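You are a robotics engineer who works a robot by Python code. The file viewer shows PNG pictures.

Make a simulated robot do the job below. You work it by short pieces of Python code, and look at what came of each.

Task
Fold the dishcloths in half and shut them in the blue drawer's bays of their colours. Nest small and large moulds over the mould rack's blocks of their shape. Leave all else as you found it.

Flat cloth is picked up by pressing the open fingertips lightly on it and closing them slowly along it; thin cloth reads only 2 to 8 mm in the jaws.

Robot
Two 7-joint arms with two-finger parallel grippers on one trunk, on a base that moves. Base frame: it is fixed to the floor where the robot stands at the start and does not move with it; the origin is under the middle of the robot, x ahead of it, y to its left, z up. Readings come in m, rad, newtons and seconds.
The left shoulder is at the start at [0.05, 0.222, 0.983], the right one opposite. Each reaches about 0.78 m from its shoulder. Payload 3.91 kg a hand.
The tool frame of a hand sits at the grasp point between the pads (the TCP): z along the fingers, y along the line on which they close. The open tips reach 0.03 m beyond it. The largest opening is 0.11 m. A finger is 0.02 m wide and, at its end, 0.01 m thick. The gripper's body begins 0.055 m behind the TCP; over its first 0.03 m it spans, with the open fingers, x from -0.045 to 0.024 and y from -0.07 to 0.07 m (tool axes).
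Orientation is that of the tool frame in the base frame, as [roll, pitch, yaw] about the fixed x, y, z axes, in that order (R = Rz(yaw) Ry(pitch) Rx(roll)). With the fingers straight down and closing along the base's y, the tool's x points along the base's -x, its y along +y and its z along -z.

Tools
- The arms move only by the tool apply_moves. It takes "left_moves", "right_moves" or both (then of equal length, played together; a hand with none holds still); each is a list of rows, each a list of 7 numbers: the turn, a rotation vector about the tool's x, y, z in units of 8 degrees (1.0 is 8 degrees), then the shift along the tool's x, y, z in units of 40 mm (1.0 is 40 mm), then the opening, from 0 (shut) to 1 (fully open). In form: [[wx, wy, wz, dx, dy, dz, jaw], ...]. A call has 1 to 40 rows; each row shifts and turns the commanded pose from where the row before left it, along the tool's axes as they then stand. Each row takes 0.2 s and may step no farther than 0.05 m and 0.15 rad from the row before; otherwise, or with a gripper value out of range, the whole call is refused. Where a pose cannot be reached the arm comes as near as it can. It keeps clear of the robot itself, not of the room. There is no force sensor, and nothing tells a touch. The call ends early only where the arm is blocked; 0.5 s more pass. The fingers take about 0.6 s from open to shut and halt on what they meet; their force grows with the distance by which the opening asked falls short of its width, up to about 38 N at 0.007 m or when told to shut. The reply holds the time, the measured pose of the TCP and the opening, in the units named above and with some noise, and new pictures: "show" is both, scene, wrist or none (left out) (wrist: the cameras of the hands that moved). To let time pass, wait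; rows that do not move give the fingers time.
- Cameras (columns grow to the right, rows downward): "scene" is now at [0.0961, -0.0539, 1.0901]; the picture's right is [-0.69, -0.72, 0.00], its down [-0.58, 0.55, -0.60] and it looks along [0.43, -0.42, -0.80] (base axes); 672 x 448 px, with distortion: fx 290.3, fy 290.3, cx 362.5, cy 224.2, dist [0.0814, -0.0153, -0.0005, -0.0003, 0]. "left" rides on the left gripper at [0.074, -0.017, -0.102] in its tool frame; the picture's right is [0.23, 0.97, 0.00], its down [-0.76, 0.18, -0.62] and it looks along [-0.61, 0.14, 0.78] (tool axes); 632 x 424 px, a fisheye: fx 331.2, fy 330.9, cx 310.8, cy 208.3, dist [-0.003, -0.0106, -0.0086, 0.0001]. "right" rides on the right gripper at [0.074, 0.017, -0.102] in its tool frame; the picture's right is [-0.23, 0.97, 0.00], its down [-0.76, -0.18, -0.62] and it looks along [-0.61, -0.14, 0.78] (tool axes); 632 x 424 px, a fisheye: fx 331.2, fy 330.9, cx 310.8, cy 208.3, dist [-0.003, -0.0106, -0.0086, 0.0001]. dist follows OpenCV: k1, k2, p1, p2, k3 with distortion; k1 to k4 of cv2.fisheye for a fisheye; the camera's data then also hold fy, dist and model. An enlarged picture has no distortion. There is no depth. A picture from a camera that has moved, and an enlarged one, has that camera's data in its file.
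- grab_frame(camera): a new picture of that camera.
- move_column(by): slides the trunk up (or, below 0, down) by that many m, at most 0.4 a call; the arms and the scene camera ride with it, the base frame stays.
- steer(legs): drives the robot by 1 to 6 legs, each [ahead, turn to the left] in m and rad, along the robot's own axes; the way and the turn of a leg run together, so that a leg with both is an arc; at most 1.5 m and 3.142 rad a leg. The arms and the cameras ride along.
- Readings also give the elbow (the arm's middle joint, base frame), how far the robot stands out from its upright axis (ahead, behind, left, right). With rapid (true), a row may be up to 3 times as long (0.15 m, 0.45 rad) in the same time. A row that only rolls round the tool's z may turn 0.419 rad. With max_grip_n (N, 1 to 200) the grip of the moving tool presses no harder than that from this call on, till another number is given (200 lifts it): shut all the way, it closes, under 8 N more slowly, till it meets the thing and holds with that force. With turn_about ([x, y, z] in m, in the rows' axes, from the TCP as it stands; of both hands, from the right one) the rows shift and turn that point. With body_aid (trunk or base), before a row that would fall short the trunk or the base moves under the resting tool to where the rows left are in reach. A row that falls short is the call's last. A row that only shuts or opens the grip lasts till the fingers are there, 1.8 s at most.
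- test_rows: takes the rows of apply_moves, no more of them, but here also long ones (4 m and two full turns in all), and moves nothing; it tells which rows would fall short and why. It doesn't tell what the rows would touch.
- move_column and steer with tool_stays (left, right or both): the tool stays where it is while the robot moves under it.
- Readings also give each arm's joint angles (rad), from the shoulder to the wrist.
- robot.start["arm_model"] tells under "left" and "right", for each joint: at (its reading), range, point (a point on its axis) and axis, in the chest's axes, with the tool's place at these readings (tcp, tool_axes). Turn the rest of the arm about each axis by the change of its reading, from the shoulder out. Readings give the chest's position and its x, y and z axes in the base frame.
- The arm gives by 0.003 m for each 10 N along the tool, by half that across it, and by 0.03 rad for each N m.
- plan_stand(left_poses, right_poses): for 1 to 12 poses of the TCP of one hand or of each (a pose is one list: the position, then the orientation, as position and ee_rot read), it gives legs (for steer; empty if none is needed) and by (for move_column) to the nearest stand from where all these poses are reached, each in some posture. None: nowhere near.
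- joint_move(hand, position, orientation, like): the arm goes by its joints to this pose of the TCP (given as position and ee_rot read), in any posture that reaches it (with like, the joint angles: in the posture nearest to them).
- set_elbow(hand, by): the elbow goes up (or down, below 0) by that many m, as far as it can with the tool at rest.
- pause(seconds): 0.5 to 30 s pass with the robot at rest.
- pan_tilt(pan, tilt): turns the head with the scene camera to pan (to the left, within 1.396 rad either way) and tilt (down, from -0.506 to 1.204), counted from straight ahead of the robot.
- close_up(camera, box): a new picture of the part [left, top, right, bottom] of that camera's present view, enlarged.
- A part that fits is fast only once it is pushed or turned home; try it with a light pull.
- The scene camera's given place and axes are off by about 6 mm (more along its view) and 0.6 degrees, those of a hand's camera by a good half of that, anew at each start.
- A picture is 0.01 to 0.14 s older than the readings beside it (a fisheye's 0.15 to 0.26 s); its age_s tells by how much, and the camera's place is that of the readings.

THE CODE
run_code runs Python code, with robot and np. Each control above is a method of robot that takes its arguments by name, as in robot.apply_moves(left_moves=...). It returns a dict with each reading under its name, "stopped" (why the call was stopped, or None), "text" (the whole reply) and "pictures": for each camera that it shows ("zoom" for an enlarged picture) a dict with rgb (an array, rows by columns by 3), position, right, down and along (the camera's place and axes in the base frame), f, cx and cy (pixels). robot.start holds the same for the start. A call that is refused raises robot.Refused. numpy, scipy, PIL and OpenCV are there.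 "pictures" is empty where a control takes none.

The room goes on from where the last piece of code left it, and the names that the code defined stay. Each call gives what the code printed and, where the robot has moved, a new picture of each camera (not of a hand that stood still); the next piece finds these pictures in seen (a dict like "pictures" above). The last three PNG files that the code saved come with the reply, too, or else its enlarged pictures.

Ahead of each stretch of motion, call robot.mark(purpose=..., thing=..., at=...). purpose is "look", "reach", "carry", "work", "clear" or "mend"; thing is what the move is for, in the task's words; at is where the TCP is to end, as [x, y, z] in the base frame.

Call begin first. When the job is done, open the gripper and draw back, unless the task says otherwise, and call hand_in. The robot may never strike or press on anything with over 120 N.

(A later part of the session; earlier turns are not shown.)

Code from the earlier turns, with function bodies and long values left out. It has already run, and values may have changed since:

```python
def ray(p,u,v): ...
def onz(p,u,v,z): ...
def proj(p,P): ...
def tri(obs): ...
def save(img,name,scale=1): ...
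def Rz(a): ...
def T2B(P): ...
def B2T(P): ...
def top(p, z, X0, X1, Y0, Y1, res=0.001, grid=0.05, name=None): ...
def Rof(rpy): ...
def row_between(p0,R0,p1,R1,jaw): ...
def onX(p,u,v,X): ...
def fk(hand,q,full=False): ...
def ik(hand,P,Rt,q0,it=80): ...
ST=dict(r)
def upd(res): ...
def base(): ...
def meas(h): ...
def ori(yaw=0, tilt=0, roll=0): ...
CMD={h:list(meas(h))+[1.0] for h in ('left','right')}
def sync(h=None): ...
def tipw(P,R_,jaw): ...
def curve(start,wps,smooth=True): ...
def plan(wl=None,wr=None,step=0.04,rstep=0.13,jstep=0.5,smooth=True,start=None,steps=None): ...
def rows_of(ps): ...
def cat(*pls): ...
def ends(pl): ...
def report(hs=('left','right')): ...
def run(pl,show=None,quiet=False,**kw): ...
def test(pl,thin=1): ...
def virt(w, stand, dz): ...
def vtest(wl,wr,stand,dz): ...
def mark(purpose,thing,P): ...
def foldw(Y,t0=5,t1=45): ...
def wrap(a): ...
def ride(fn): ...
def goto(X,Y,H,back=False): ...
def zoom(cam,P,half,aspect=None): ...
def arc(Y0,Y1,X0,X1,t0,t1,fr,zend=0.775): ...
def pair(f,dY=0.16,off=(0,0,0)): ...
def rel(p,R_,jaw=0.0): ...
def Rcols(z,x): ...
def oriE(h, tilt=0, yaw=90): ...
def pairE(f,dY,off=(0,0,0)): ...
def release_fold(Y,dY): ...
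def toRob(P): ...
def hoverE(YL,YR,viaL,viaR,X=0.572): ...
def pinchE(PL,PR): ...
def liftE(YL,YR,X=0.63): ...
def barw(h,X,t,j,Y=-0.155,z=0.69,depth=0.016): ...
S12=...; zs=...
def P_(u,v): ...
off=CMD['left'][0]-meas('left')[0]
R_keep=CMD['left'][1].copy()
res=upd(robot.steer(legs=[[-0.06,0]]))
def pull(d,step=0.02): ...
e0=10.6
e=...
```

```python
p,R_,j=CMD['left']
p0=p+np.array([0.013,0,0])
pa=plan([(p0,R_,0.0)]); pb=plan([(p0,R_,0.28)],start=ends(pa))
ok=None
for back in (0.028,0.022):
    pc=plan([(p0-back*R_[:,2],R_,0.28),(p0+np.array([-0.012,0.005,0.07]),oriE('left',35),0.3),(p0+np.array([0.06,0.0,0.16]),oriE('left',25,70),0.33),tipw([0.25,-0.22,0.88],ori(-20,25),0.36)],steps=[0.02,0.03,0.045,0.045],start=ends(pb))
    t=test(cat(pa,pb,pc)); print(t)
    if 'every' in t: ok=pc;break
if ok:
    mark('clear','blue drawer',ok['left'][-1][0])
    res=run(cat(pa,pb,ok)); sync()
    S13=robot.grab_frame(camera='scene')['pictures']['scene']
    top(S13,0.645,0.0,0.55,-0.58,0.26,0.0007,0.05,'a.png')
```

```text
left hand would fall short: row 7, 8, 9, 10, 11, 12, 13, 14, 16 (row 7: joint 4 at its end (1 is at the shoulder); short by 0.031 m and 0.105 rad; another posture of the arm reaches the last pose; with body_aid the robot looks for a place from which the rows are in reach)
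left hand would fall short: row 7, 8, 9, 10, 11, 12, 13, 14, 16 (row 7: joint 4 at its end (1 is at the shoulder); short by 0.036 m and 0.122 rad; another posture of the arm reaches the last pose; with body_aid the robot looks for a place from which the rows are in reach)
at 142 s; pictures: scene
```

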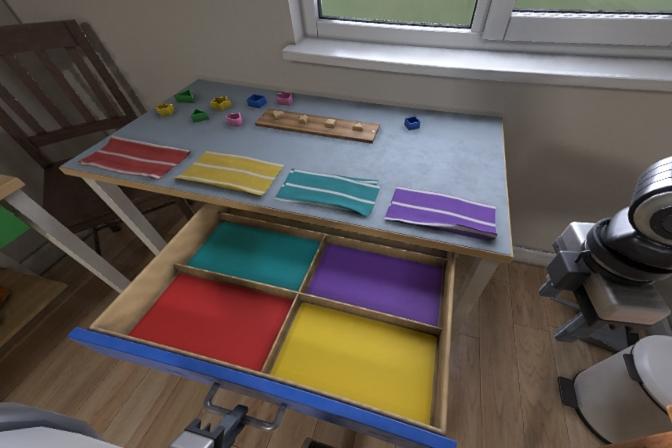

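```python
ok=None
for zt,tl in ((0.768,45),(0.762,50),(0.775,55)):
    pc=plan([(p0-0.026*R_[:,2],R_,0.28),tipw([0.008,-0.158,zt-0.015],oriE('left',tl),0.28),tipw([0.05,-0.16,zt+0.003],oriE('left',tl),0.28),tipw([0.14,-0.175,zt+0.012],oriE('left',35,80),0.3),tipw([0.26,-0.23,0.83],ori(-30,25),0.36)],steps=[0.02,0.03,0.04,0.045,0.045],start=ends(pb))
    t=test(cat(pa,pb,pc)); print(t)
    if 'every' in t: ok=pc;break
if ok:
    mark('clear','blue drawer',ok['left'][-1][0])
    res=run(cat(pa,pb,ok)); sync()
    S13=robot.grab_frame(camera='scene')['pictures']['scene']
    top(S13,0.645,0.0,0.55,-0.58,0.26,0.0007,0.05,'a.png')
```

```text
every row is in reach
["left joints allow a turn about the tool's z of: [4.189, -3.316]"]
rows 17 t 146.1
left tcp [ 0.2523 -0.2234  0.8597] tip [ 0.2637 -0.2298  0.8327] err mm [3.3 0.2 2.5] rot deg [-0.2 -0.8  0.4] open 0.0398
at 146 s; pictures: scene, left, a.png
```

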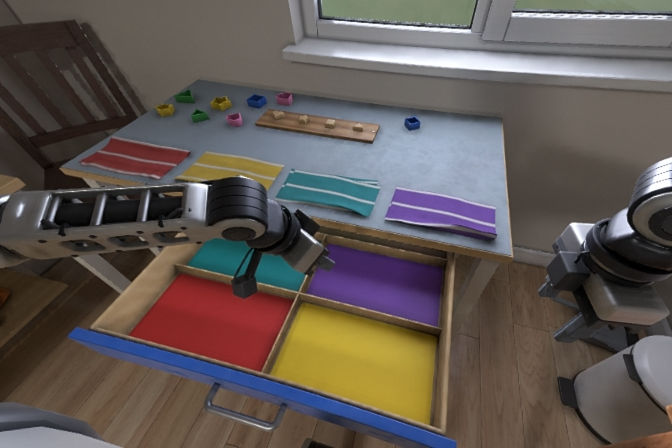

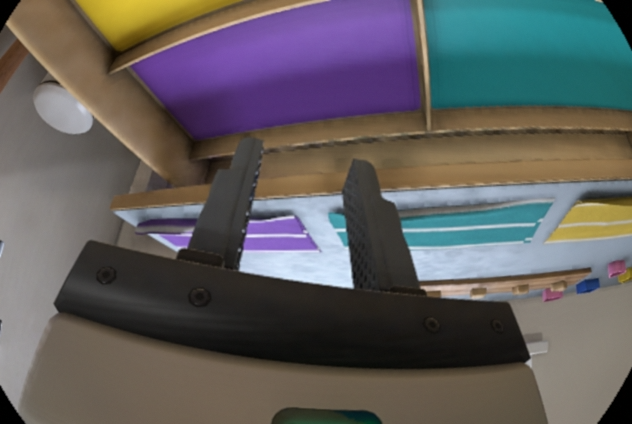

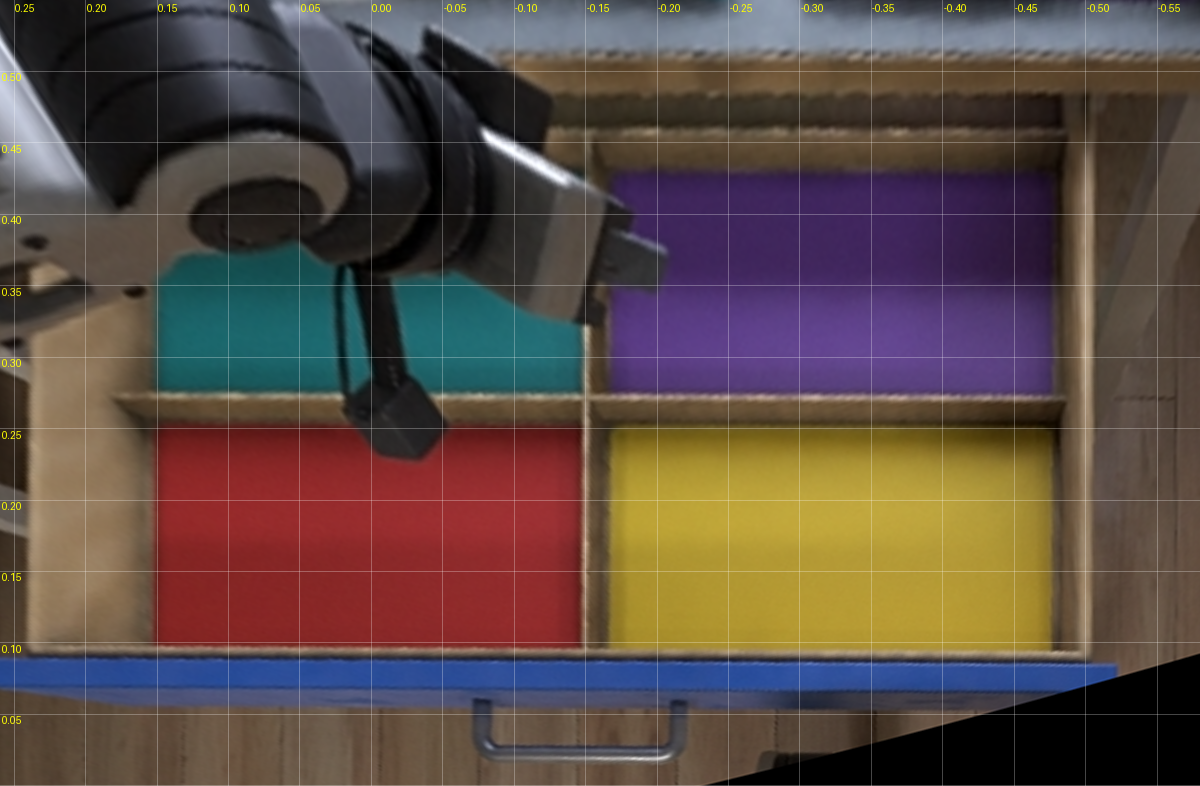

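```python
L13=robot.grab_frame(camera='left')['pictures']['left'];R13=robot.grab_frame(camera='right')['pictures']['right']
zl=robot.close_up(camera='left',box=[90,0,470,200])['pictures']['zoom']; save(zl,'a.png',1.5)
zs=zoom('scene',[0.36,-0.38,0.68],110); save(zs,'b.png',1.5)
zr=zoom('right',[0.35,-0.45,0.68],170); save(zr,'c.png',1.5)
```

```text
at 146 s; pictures: a.png, b.png, c.png
```

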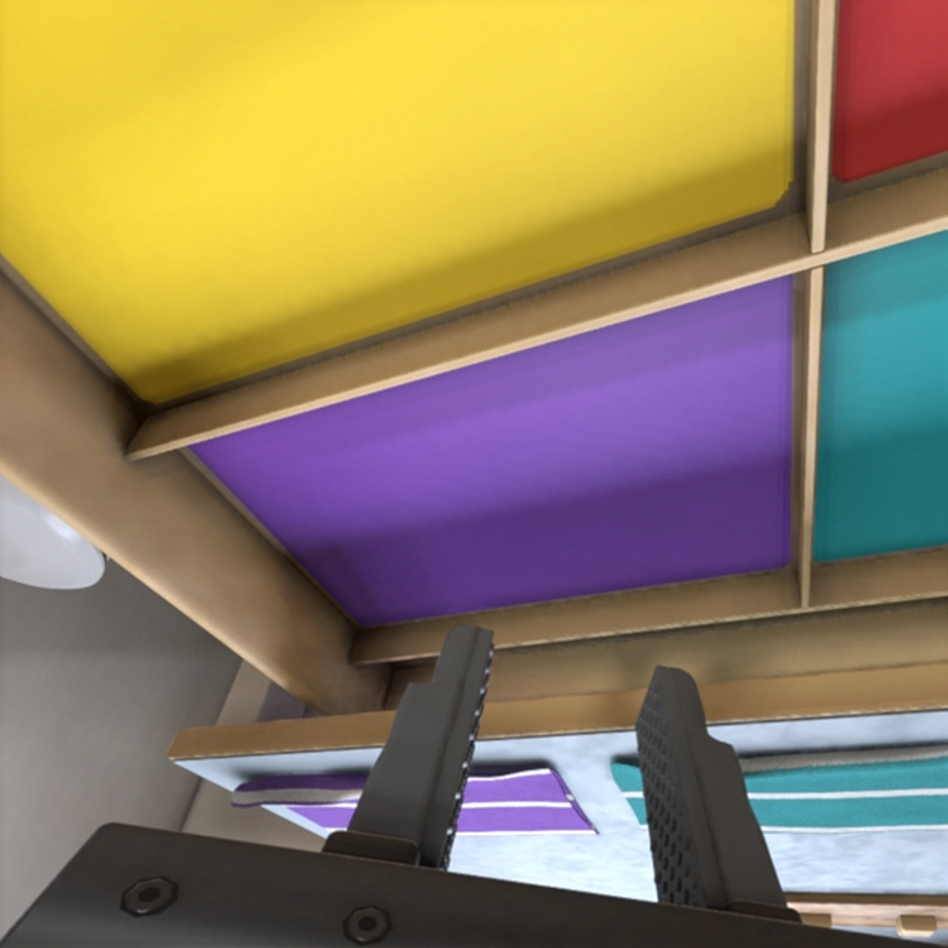

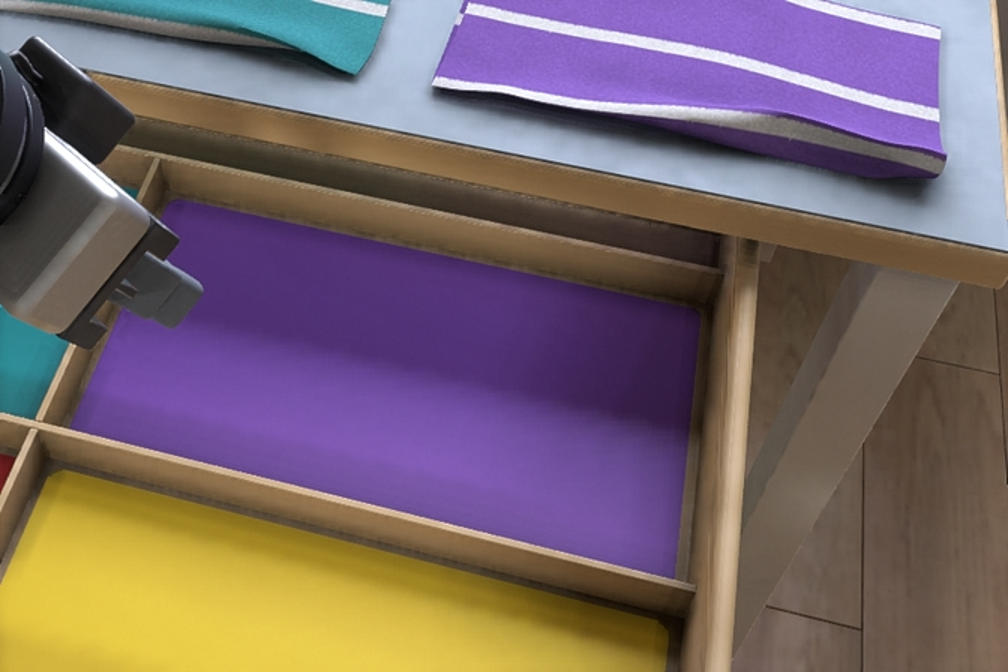

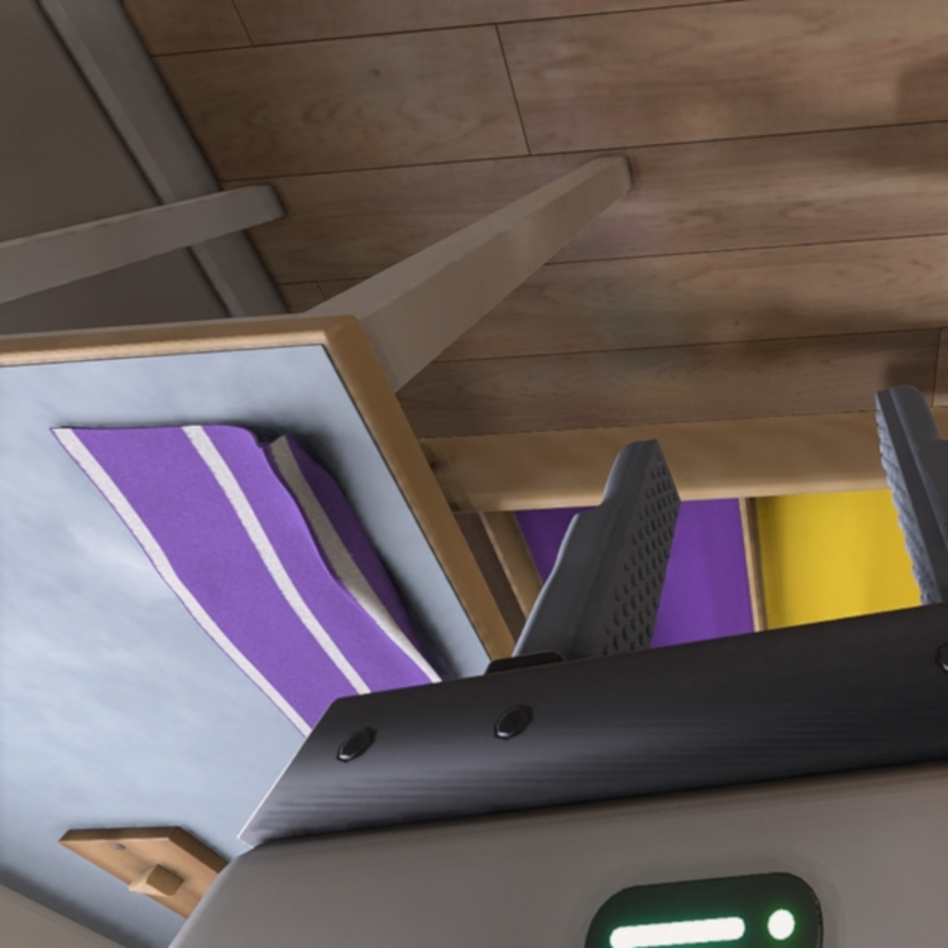

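```python
def t2(a,b,pa=None,pb=None,s=1.5):
    X,e=tri([(pa or zl,a[0]/s,a[1]/s),(pb or zs,b[0]/s,b[1]/s)]); return B2T(X).round(4),e
for nm,a,b in [('purple back-left floor',(789,566),(174,199)),('purple back-right floor',(360,625),(699,311)),('cross top',(818,259),(38,426)),('div right top',(128,458),(694,587)),('back div right top',(352,662),(722,271)),('back div mid top',(805,606),(159,155)),('yellow back-left',(786,197),(54,473)),('yellow back-right',(148,402),(665,625)),('purple cloth near-left',(554,769),(433,87))]:
    print(nm,*t2(a,b))
```

```text
purple back-left floor [ 0.4242 -0.173   0.6549] [0.0036, 0.0036]
purple back-right floor [ 0.4268 -0.4754  0.6504] [0.0026, 0.0026]
cross top [ 0.2623 -0.162   0.6727] [0.0035, 0.0035]
div right top [ 0.2593 -0.4814  0.678 ] [0.0027, 0.0027]
back div right top [ 0.4365 -0.4814  0.6769] [0.0023, 0.0023]
back div mid top [ 0.4312 -0.1648  0.6819] [0.0018, 0.0018]
yellow back-left [ 0.2537 -0.17    0.6436] [0.004, 0.004]
yellow back-right [ 0.2514 -0.4748  0.6481] [0.0027, 0.0027]
purple cloth near-left [ 0.4477 -0.3144  0.7671] [0.0042, 0.0042]
at 146 s; pictures: none, as the robot has not moved
```

```python
ZF=0.648
def hv(X,Y,z,t,j,yaw=0): return tipw([X,Y,z],ori(yaw,t),j)
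JP=0.42
pl=plan([hv(0.38,-0.31,0.835,18,JP,-10),hv(0.446,-0.348,0.803,15,JP)],[tipw([0.37,-0.56,0.85],ori(35,10),JP),hv(0.446,-0.535,0.803,15,JP)],step=0.04,rstep=0.14)
f=[(0.457,-0.358,0.76,15,0),(0.44,-0.35,0.82,15,0),(0.40,-0.30,0.87,12,0),(0.375,-0.229,0.80,10,0),(0.34,-0.229,0.72,10,0),(0.287,-0.229,0.65,12,0)]
p2=plan(*pair(f,0.17),step=0.04,start=ends(pl))
t=test(cat(pl,p2));print(t)
def wrist_top(PL,PR,z=0.765,name='a.png',dx=(0.05,0.16)):
    La=robot.grab_frame(camera='left')['pictures']['left'];Ra=robot.grab_frame(camera='right')['pictures']['right']
    i1=top(La,z,PL[0]-dx[0],PL[0]+dx[1],PL[1]-0.10,PL[1]+0.07,0.0003,0.02);i2=top(Ra,z,PL[0]-dx[0],PL[0]+dx[1],PR[1]-0.07,PR[1]+0.10,0.0003,0.02)
    save(np.hstack([np.array(i1),np.array(i2)]),name)
if 'every' in t:
    mark('reach','purple dishcloth',hv(0.457,-0.348,0.762,15,0)[0])
    res=run(pl); wrist_top([0.446,-0.348],[0.446,-0.535])
```

```text
every row is in reach
["left joints allow a turn about the tool's z of: [4.014, -2.793]", "right joints allow a turn about the tool's z of: [2.967, -3.84]"]
rows 13 t 149.2
left tcp [ 0.4396 -0.3484  0.8346] tip [ 0.4473 -0.3482  0.8056] err mm [ 1.4 -0.4  2.6] rot deg [ 0.3  0.2 -0.1] open 0.0456
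right tcp [ 0.4376 -0.5338  0.8327] tip [ 0.4453 -0.5338  0.8037] err mm [-0.7  1.2  0.7] rot deg [ 0.1  0.2 -0.3] open 0.0473
at 149 s; pictures: scene, right, left, a.png
```

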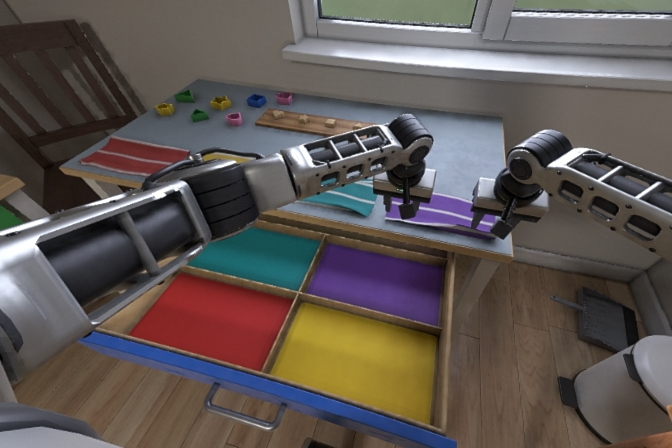

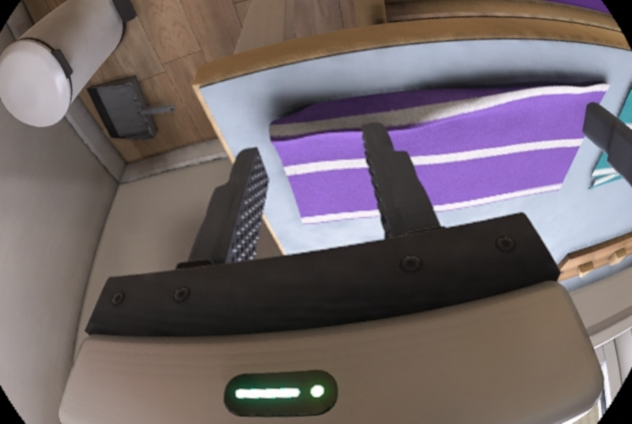

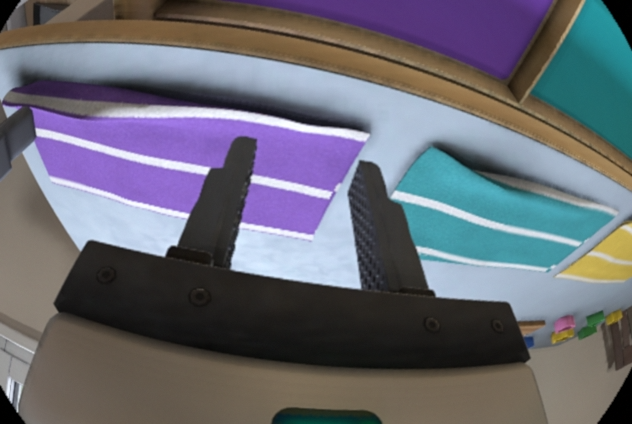

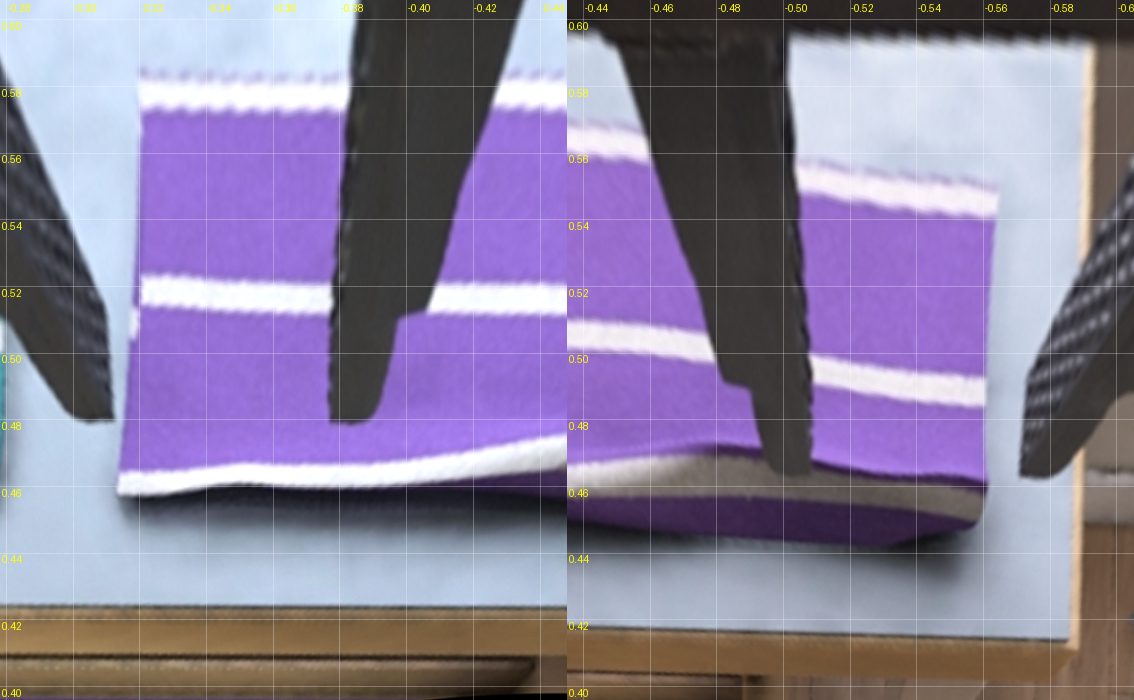

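```python
def pinchY(PL,PR,t,back=0.018,zp=0.7612,inward=0.009,yaw=0):
    def W(P): return [hv(P[0]+back,P[1],0.783,t,JP,yaw),hv(P[0]+back*0.6,P[1],0.769,t,JP,yaw),hv(P[0],P[1],0.7655,t,JP,yaw),hv(P[0],P[1],zp,t,JP,yaw)]
    p1=plan(W(PL),W(PR),steps=[0.02,0.012,0.008,0.005])
    p2=plan([hv(PL[0],PL[1]-inward,zp,t,0,yaw)],[hv(PR[0],PR[1]+inward,zp,t,0,yaw)],jstep=JP/7+1e-4,start=ends(p1))
    tt=test(cat(p1,p2)); print(tt)
    if 'every' not in tt: return None
    run(p1)
    for h in p2: p2[h]+=[p2[h][-1]]
    return run(p2)
res=pinchY([0.458,-0.351],[0.453,-0.532],15)
za=zoom('left',[0.46,-0.36,0.77],110); zb=zoom('right',[0.455,-0.523,0.77],110)
```

```text
every row is in reach
["left joints allow a turn about the tool's z of: [3.84, -2.618]", "right joints allow a turn about the tool's z of: [2.967, -3.84]"]
rows 6 t 150.8
left tcp [ 0.4512 -0.3504  0.7936] tip [ 0.4591 -0.3503  0.7646] err mm [1.  0.6 3.4] rot deg [ 0.3 -0.2 -0.3] open 0.0456
right tcp [ 0.4448 -0.5323  0.7929] tip [ 0.4525 -0.5323  0.7639] err mm [-0.5 -0.3  2.7] rot deg [ 0.1  0.  -0.1] open 0.046
["left joints allow a turn about the tool's z of: [3.84, -2.618]", "right joints allow a turn about the tool's z of: [2.967, -3.84]"]
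rows 8 t 152.5
left tcp [ 0.4502 -0.359   0.7925] tip [ 0.4581 -0.3588  0.7636] err mm [-0.1  1.   2.3] rot deg [ 0.5 -0.4 -0.3] open 0.0018
right tcp [ 0.4438 -0.5239  0.7923] tip [ 0.4515 -0.5239  0.7633] err mm [-1.4 -0.9  2.1] rot deg [ 0.1  0.1 -0.3] open 0.0054
at 153 s; pictures: scene, right, left, 347_zoom.png, 349_zoom.png
```

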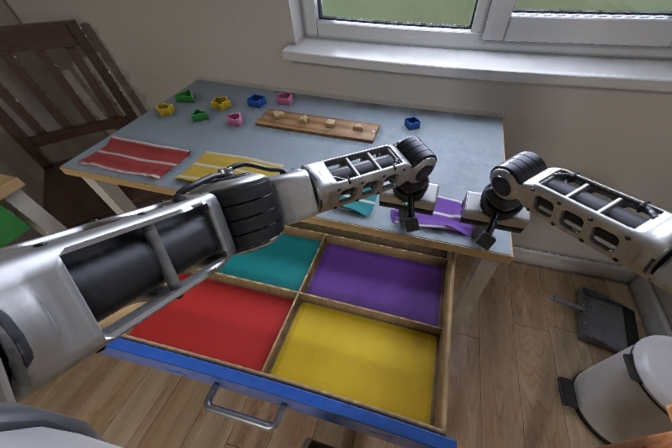

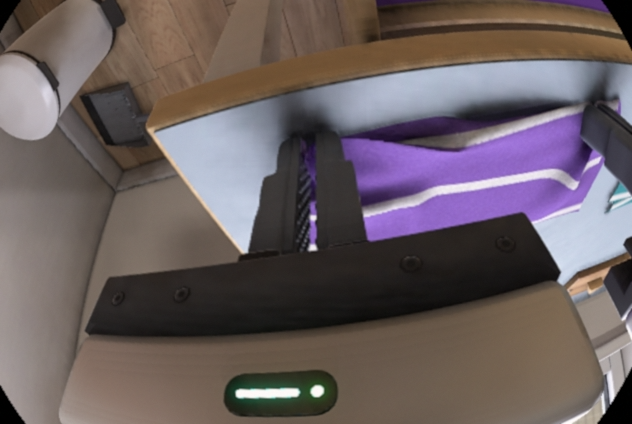

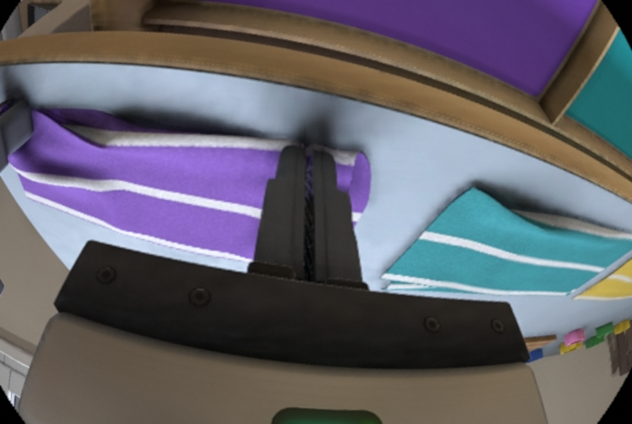

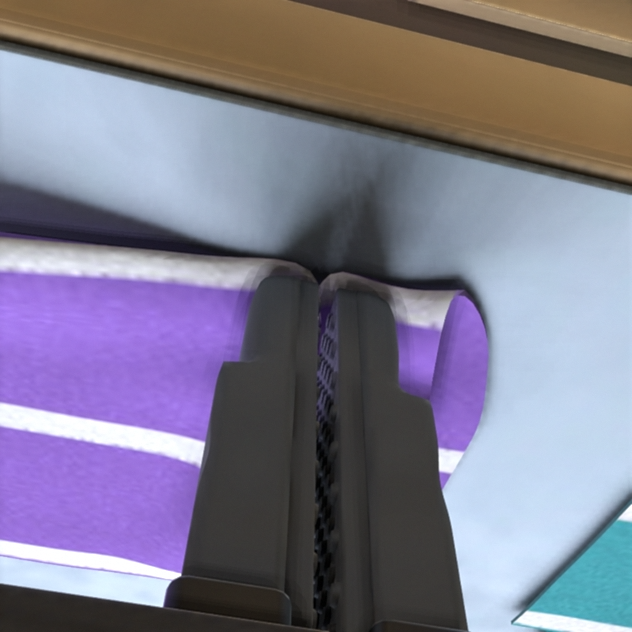

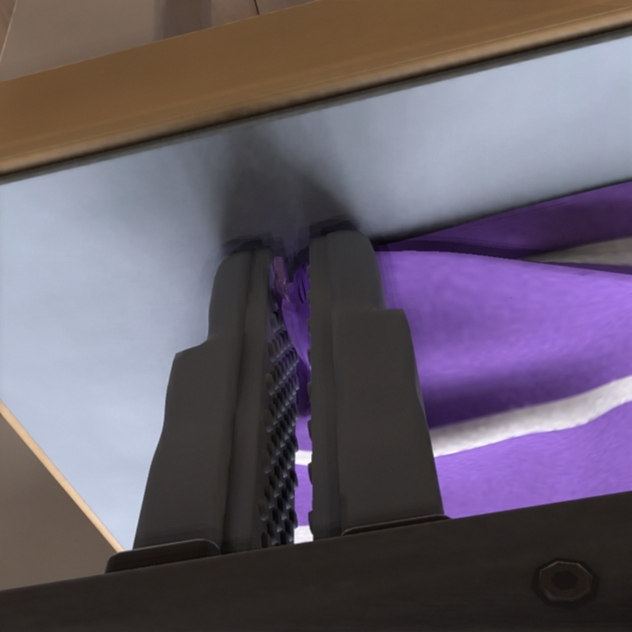

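```python
f=[(0.452,-0.358,0.82,13,0),(0.425,-0.335,0.882,10,0),(0.385,-0.27,0.875,6,0),(0.372,-0.232,0.80,6,0)]
pl=plan(*pair(f,0.166,(-0.004,0,0)),step=0.028)
t=test(pl);print(t)
if 'every' in t:
    mark('carry','purple dishcloth',hv(0.287,-0.232,0.652,10,0)[0])
    res=run(pl)
    zc=zoom('scene',[0.38,-0.315,0.73],100); save(zc,'a.png',1.3)
```

```text
every row is in reach
["left joints allow a turn about the tool's z of: [3.84, -3.142]", "right joints allow a turn about the tool's z of: [2.443, -4.189]"]
rows 11 t 155.2
left tcp [ 0.3706 -0.2312  0.8324] tip [ 0.3738 -0.2313  0.8026] err mm [1.7 0.8 2.6] rot deg [-0.  -0.1 -0.2] open 0.0018
right tcp [ 0.364  -0.3973  0.8295] tip [ 0.3671 -0.3971  0.7997] err mm [-0.9  0.7 -0.3] rot deg [ 0.3  0.1 -0.1] open 0.0054
at 156 s; pictures: scene, right, left, a.png
```

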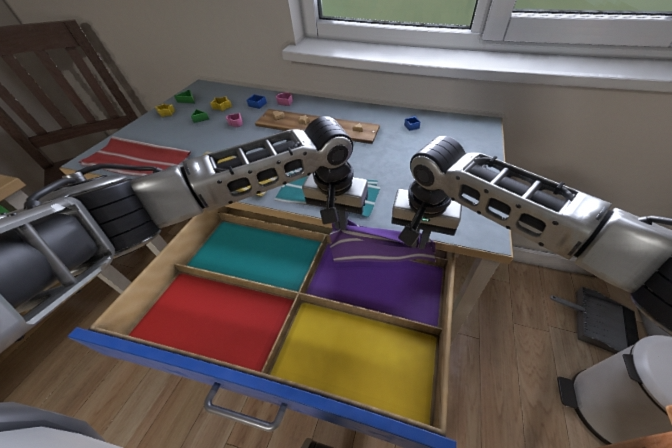

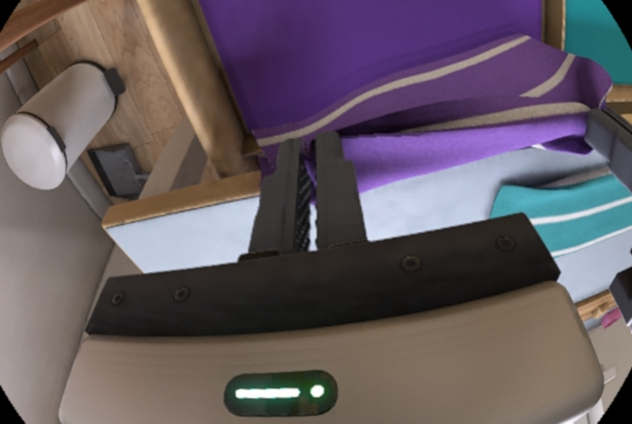

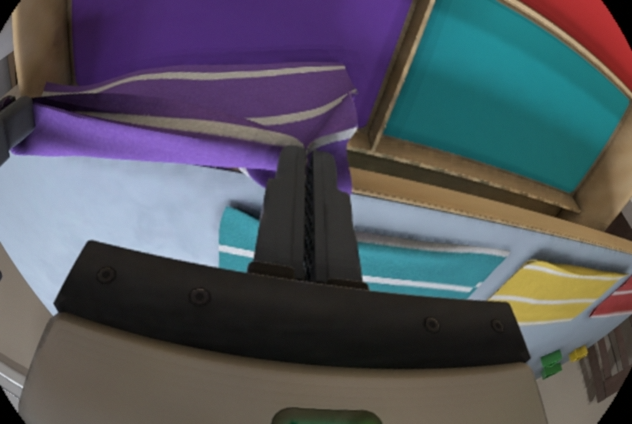

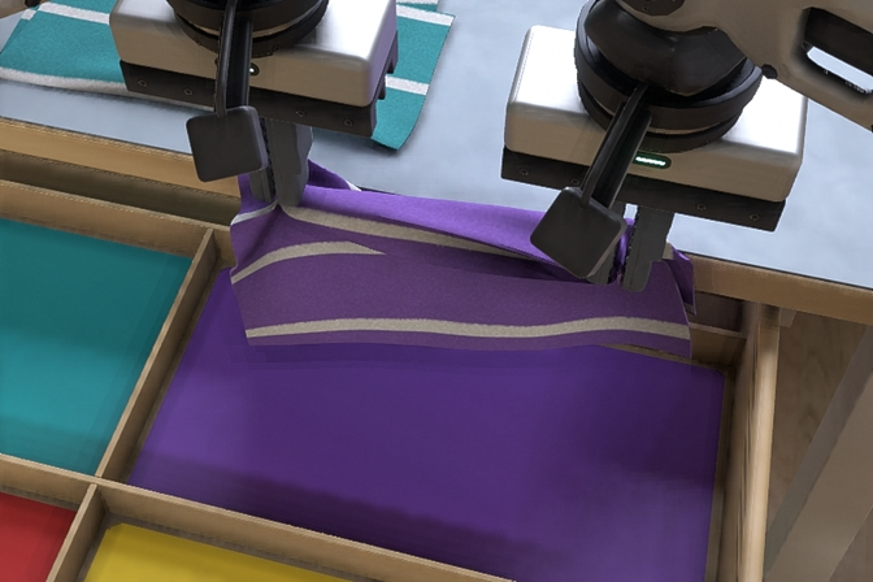

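```python
La=seen['left'];Ra=seen['right']
for nm,obs in [('low left',[(La,345,65),(Ra,527,33),(zc,249/1.3,344/1.3)]),('low right',[(La,44,85),(Ra,252,130),(zc,691/1.3,358/1.3)])]:
    X,e=tri(obs); print(nm,B2T(X),e)
za=robot.close_up(camera='left',box=[20,40,400,220])['pictures']['zoom']; zb=robot.close_up(camera='right',box=[230,20,630,220])['pictures']['zoom']
```

```text
low left [ 0.3626 -0.2095  0.6746] [0.0052, 0.0032, 0.004]
low right [ 0.3879 -0.4484  0.7208] [0.0084, 0.0027, 0.0068]
at 156 s; pictures: 356_zoom.png, 357_zoom.png
```

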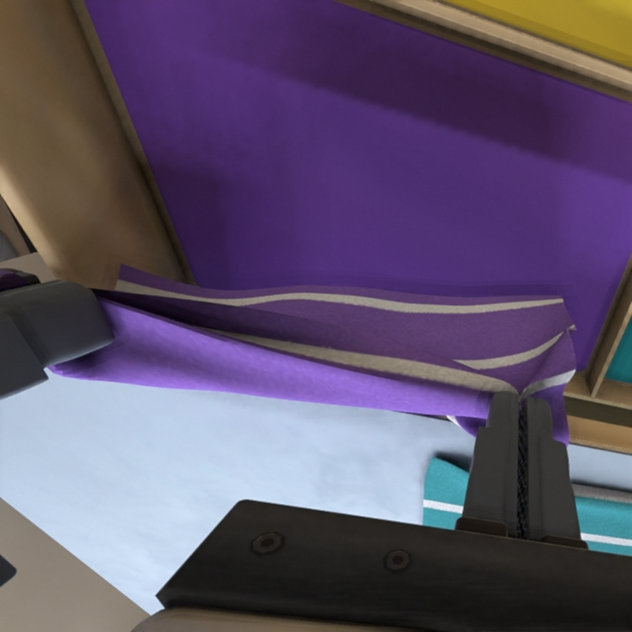

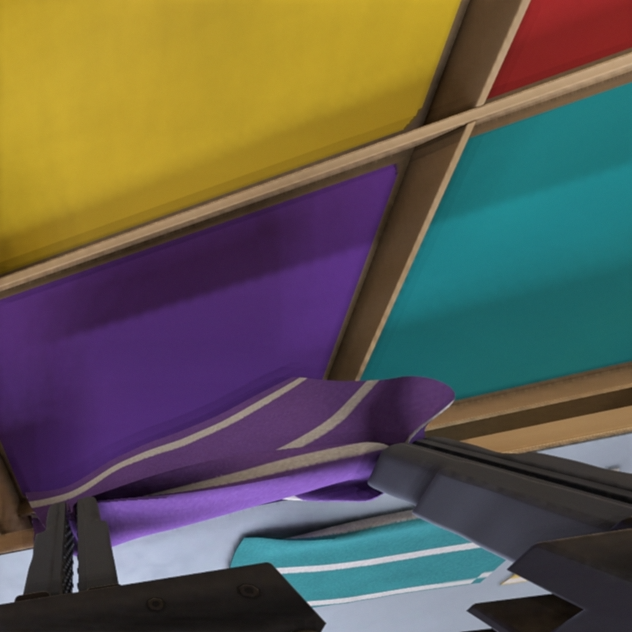

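```python
f=[(0.395,-0.232,0.792,18,0),(0.398,-0.232,0.778,22,0),(0.372,-0.232,0.752,22,0),(0.335,-0.232,0.712,20,0),(0.303,-0.232,0.672,16,0),(0.289,-0.232,0.658,14,0)]
pl=plan(*pair(f,0.168,(0.0,0,0.001)),step=0.02)
t=test(pl);print(t)
if 'every' in t:
    res=run(pl)
    zc=zoom('scene',[0.34,-0.315,0.66],100); save(zc,'a.png',1.3)
```

```text
every row is in reach
["left joints allow a turn about the tool's z of: [4.712, -2.793]", "right joints allow a turn about the tool's z of: [2.269, -4.712]"]
rows 11 t 159.1
left tcp [ 0.2817 -0.2323  0.6864] tip [ 0.289  -0.2322  0.6573] err mm [-0.  -0.3 -0.7] rot deg [ 0.1 -0.  -0.2] open 0.0018
right tcp [ 0.28   -0.3991  0.6906] tip [ 0.2872 -0.399   0.6615] err mm [-1.7  0.9  2.5] rot deg [0.3 0.1 0.1] open 0.0054
at 159 s; pictures: scene, right, left, a.png
```

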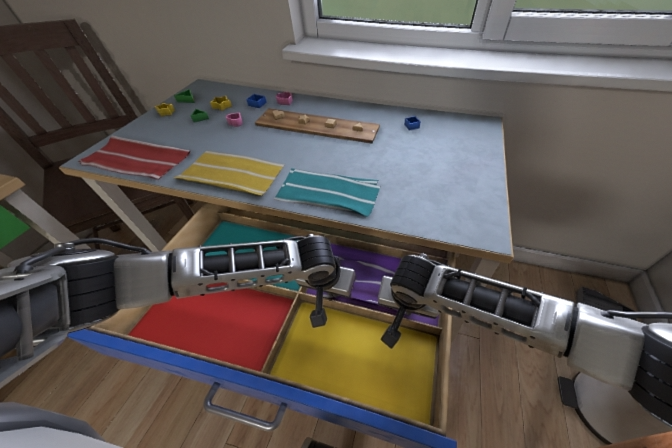

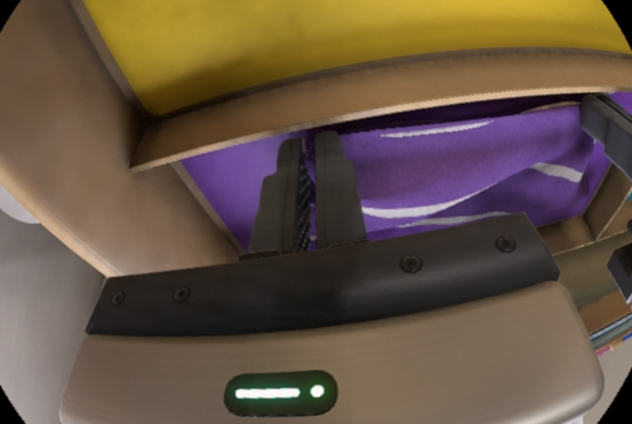

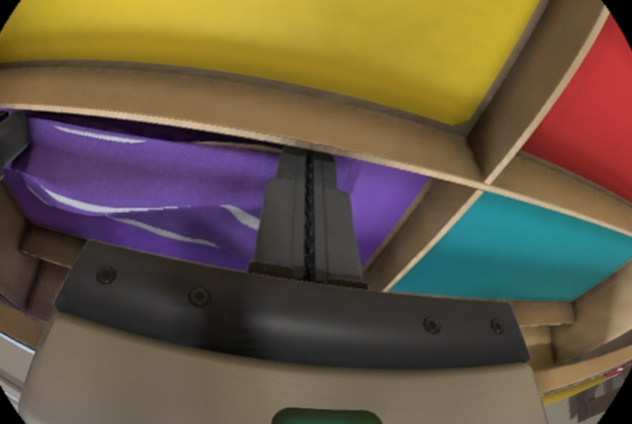

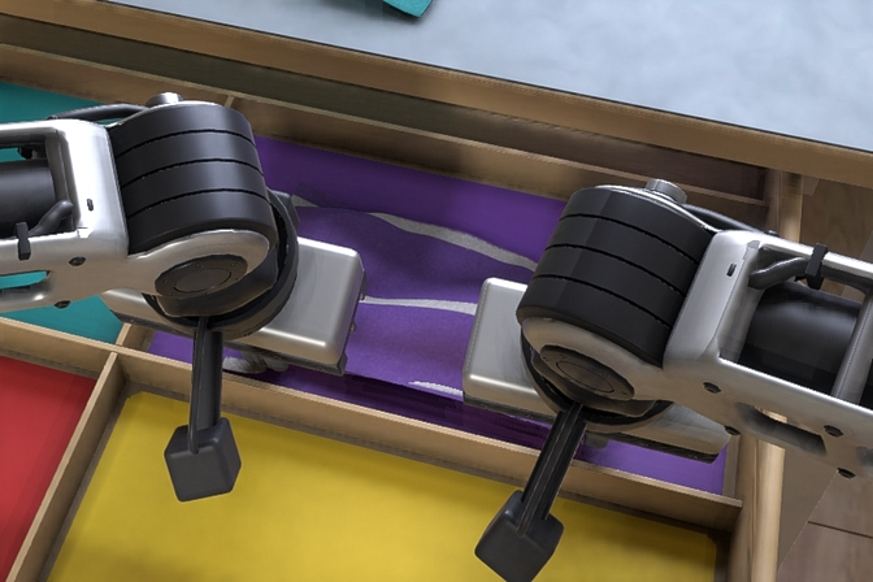

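```python
p1=plan([hv(0.288,-0.231,0.6525,14,0)],[hv(0.289,-0.401,0.6515,14,0)])
p2=plan([hv(0.288,-0.219,0.6525,14,JP)],[hv(0.289,-0.408,0.6515,14,JP)],jstep=JP/6+1e-4,start=ends(p1))
p3=plan([hv(0.29,-0.219,0.70,14,JP),hv(0.29,-0.20,0.80,10,JP)],[hv(0.29,-0.406,0.70,14,JP),hv(0.29,-0.43,0.80,10,JP)],steps=[0.025,0.04],start=ends(p2))
t=test(cat(p1,p2,p3));print(t)
if 'every' in t:
    mark('clear','purple dishcloth',p3['left'][-1][0])
    run(p1); res=run(cat(p2,p3))
    zc=zoom('scene',[0.34,-0.315,0.66],100); save(zc,'a.png',1.3)
    za=zoom('left',[0.35,-0.29,0.655],150); zb=zoom('right',[0.35,-0.35,0.655],150); save(za,'b.png',1.2); save(zb,'c.png',1.2)
```

```text
every row is in reach
["left joints allow a turn about the tool's z of: [4.712, -2.793]", "right joints allow a turn about the tool's z of: [2.269, -4.712]"]
rows 1 t 159.9
left tcp [ 0.2829 -0.2317  0.681 ] tip [ 0.2902 -0.2317  0.6519] err mm [ 2.2 -0.7 -0.6] rot deg [ 0.2 -0.1 -0.3] open 0.0018
right tcp [ 0.2804 -0.3997  0.6838] tip [ 0.2876 -0.3995  0.6547] err mm [-1.3  1.3  3.2] rot deg [0.4 0.1 0.1] open 0.0054
["left joints allow a turn about the tool's z of: [4.189, -2.967]", "right joints allow a turn about the tool's z of: [2.443, -4.538]"]
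rows 11 t 162.7
left tcp [ 0.2849 -0.2009  0.8292] tip [ 0.2901 -0.2008  0.7996] err mm [ 0.1 -0.9 -0.3] rot deg [ 0.3  0.1 -0.3] open 0.0456
right tcp [ 0.2832 -0.4312  0.8293] tip [ 0.2884 -0.4311  0.7998] err mm [-1.6 -1.2 -0.2] rot deg [ 0.2 -0.   0.2] open 0.0464
at 163 s; pictures: scene, right, left, a.png, b.png, c.png
```

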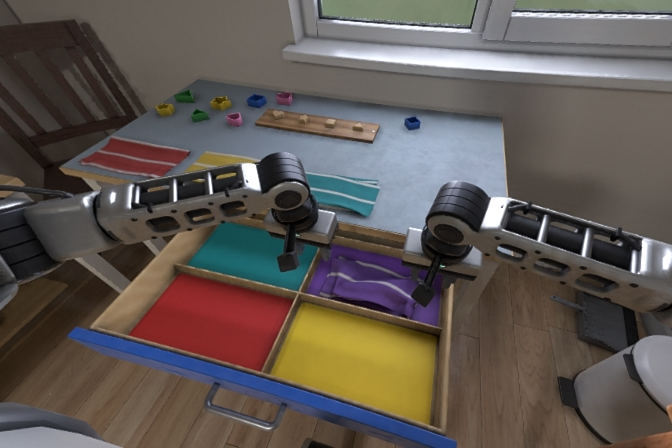

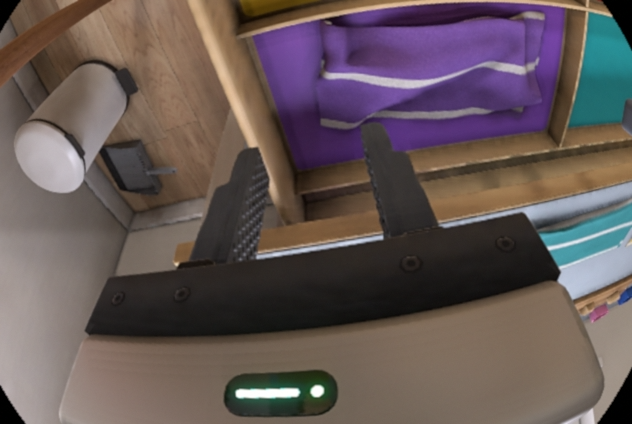

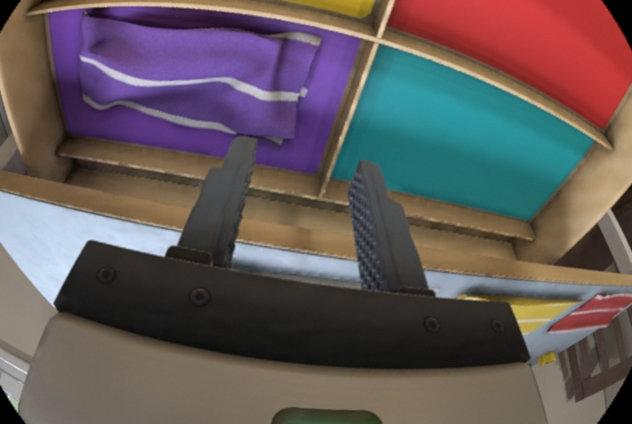

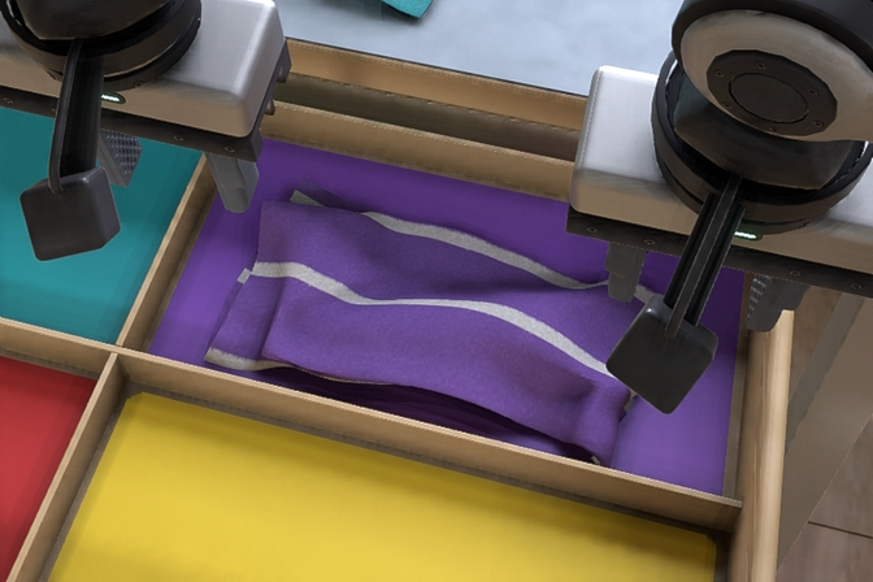

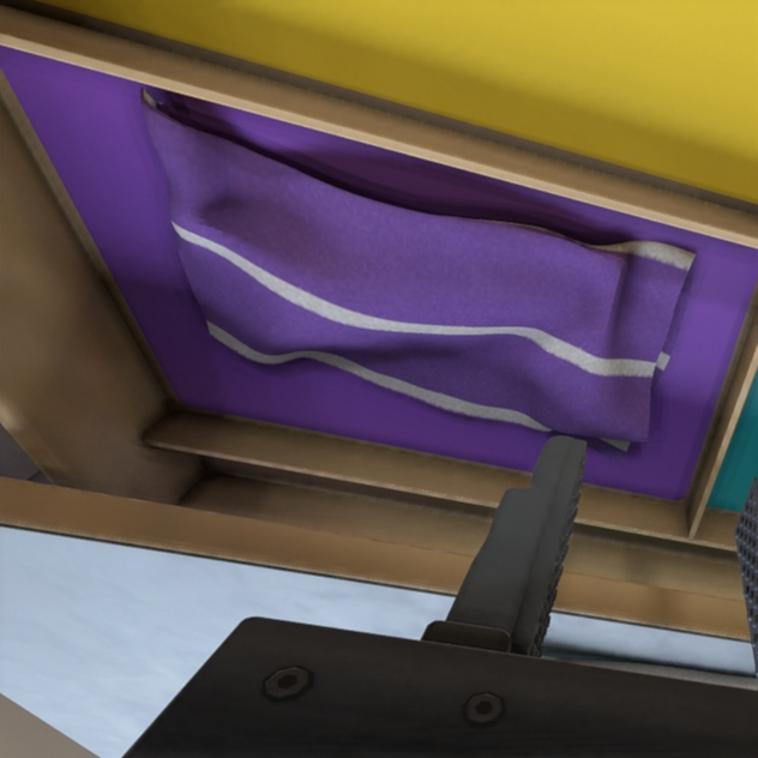

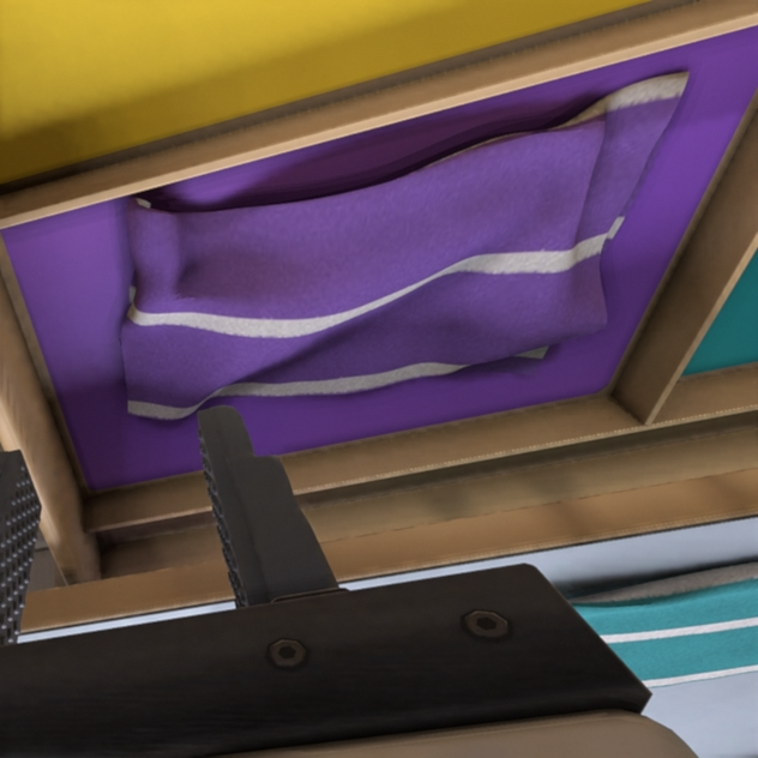

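```python
s=1.2
for nm,a,b in [('near-left',(694,255),(688,73)),('mid-left top',(655,369),(607,241)),('far-left top',(646,440),(606,327)),('far-left low',(627,449),(546,353)),('near-right',(143,92),(133,197)),('mid-right',(173,226),(131,314)),('far-right',(208,330),(129,408)),('ridge',(535,333),(470,265)),('pleat',(628,255),(605,120)),('far ridge',(310,355),(222,393))]:
    print(nm,*t2(a,b,za,zb,s))
i1=top(za,0.658,0.24,0.45,-0.50,-0.14,0.0004,0.02); i2=top(zb,0.658,0.24,0.45,-0.50,-0.14,0.0004,0.02)
save(np.clip(np.vstack([np.array(i1),np.array(i2)])*1.4,0,255),'a.png')
```

```text
near-left [ 0.2817 -0.1984  0.6507] [0.0028, 0.0028]
mid-left top [ 0.3392 -0.2051  0.6537] [0.0028, 0.0028]
far-left top [ 0.372  -0.2027  0.6716] [0.0028, 0.0028]
far-left low [ 0.3948 -0.2114  0.6522] [0.0033, 0.0033]
near-right [ 0.2702 -0.4108  0.6625] [0.0036, 0.0036]
mid-right [ 0.3174 -0.4208  0.6619] [0.0041, 0.0041]
far-right [ 0.3721 -0.4324  0.6533] [0.0035, 0.0035]
ridge [ 0.3324 -0.267   0.6582] [0.0024, 0.0024]
pleat [ 0.2876 -0.2276  0.6559] [0.002, 0.002]
far ridge [ 0.3722 -0.3819  0.6571] [0.003, 0.003]
at 163 s; pictures: a.png
```

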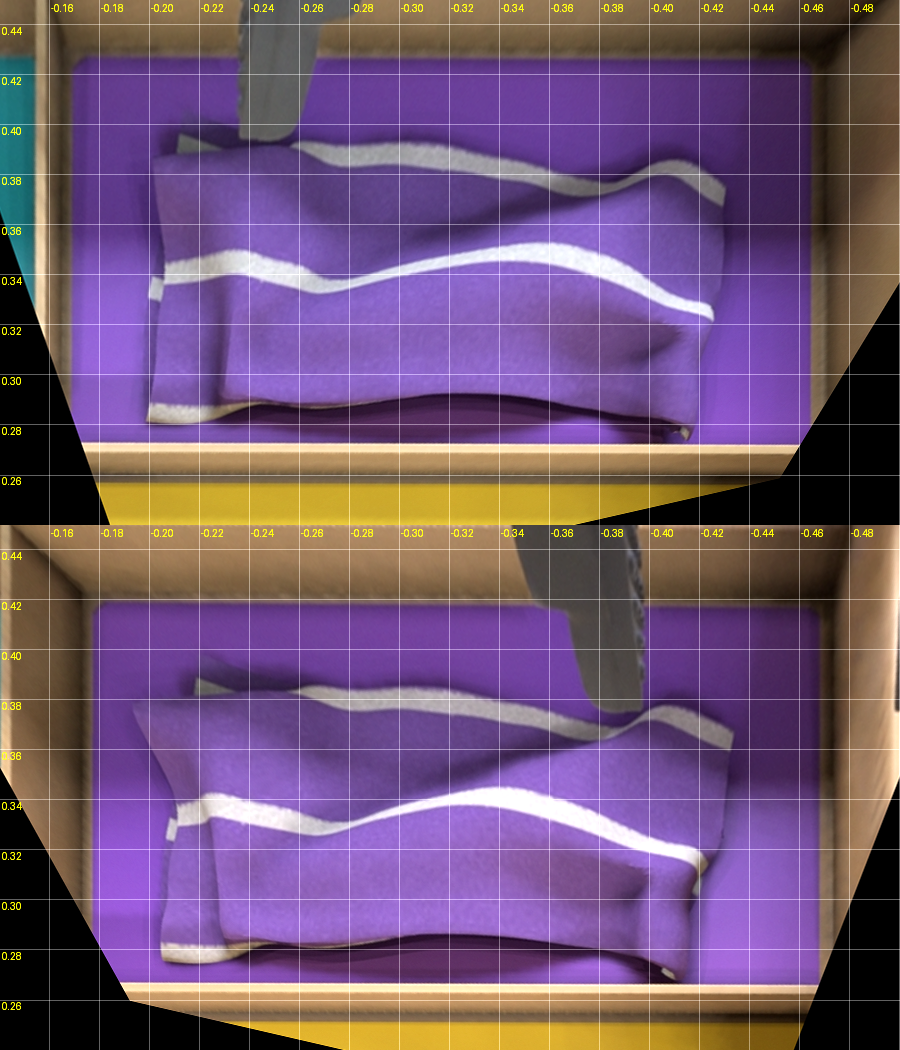

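```python
jl0,jl1,jr0,jr1=0.25,0.33,0.22,0.5
p1=plan([hv(0.303,-0.222,0.70,10,jl0),hv(0.303,-0.227,0.665,10,jl0),hv(0.303,-0.227,0.6495,10,jl0)],[hv(0.30,-0.395,0.70,10,jr0),hv(0.30,-0.391,0.665,10,jr0),hv(0.30,-0.391,0.6505,10,jr0)],steps=[0.04,0.02,0.008])
p2=plan([hv(0.303,-0.215,0.6495,10,jl1)],[hv(0.30,-0.408,0.650,10,jr1)],step=0.003,start=ends(p1))
p3=plan([hv(0.303,-0.215,0.69,10,jl1),hv(0.29,-0.19,0.81,12,JP)],[hv(0.30,-0.406,0.69,10,jr1),hv(0.29,-0.42,0.81,12,JP)],steps=[0.025,0.04],start=ends(p2))
t=test(cat(p1,p2,p3));print(t)
if 'every' in t:
    mark('work','purple dishcloth',p2['left'][-1][0])
    run(p1); run(p2)
    mark('clear','purple dishcloth',p3['left'][-1][0])
    res=run(p3)
    zc=zoom('scene',[0.34,-0.315,0.66],100); save(zc,'a.png',1.3)
    za=zoom('left',[0.35,-0.29,0.655],150); zb=zoom('right',[0.35,-0.35,0.655],150)
    i1=top(za,0.656,0.24,0.45,-0.50,-0.14,0.0004,0.02); i2=top(zb,0.656,0.24,0.45,-0.50,-0.14,0.0004,0.02)
    save(np.clip(np.vstack([np.array(i1),np.array(i2)])*1.4,0,255),'b.png')
```

```text
every row is in reach
["left joints allow a turn about the tool's z of: [4.538, -2.793]", "right joints allow a turn about the tool's z of: [2.269, -4.538]"]
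rows 7 t 164.5
left tcp [ 0.2995 -0.2276  0.6788] tip [ 0.3046 -0.2275  0.6492] err mm [ 1.8 -0.6 -0.2] rot deg [ 0.3  0.2 -0.3] open 0.0277
right tcp [ 0.2941 -0.3924  0.6808] tip [ 0.2993 -0.3923  0.6513] err mm [-0.7 -1.4  0.8] rot deg [0.  0.  0.1] open 0.0243
["left joints allow a turn about the tool's z of: [4.363, -2.967]", "right joints allow a turn about the tool's z of: [2.269, -4.538]"]
rows 6 t 166.3
left tcp [ 0.2988 -0.2165  0.6802] tip [ 0.304  -0.2163  0.6506] err mm [ 1.  -1.5  1.2] rot deg [ 0.3  0.1 -0.1] open 0.0364
right tcp [ 0.2943 -0.4078  0.6806] tip [ 0.2995 -0.4077  0.6511] err mm [-0.5  0.2  1.1] rot deg [0.1 0.  0.1] open 0.0555
["left joints allow a turn about the tool's z of: [4.189, -2.967]", "right joints allow a turn about the tool's z of: [2.269, -4.712]"]
rows 5 t 168.0
left tcp [ 0.2867 -0.1913  0.8387] tip [ 0.2929 -0.1913  0.8094] err mm [ 2.9 -1.3 -0.6] rot deg [-0.  -0.  -0.1] open 0.0467
right tcp [ 0.2842 -0.4214  0.8378] tip [ 0.2904 -0.4215  0.8084] err mm [ 0.5 -1.4 -1.5] rot deg [-0.2  0.2  0.1] open 0.0464
at 168 s; pictures: scene, right, left, a.png, b.png
```

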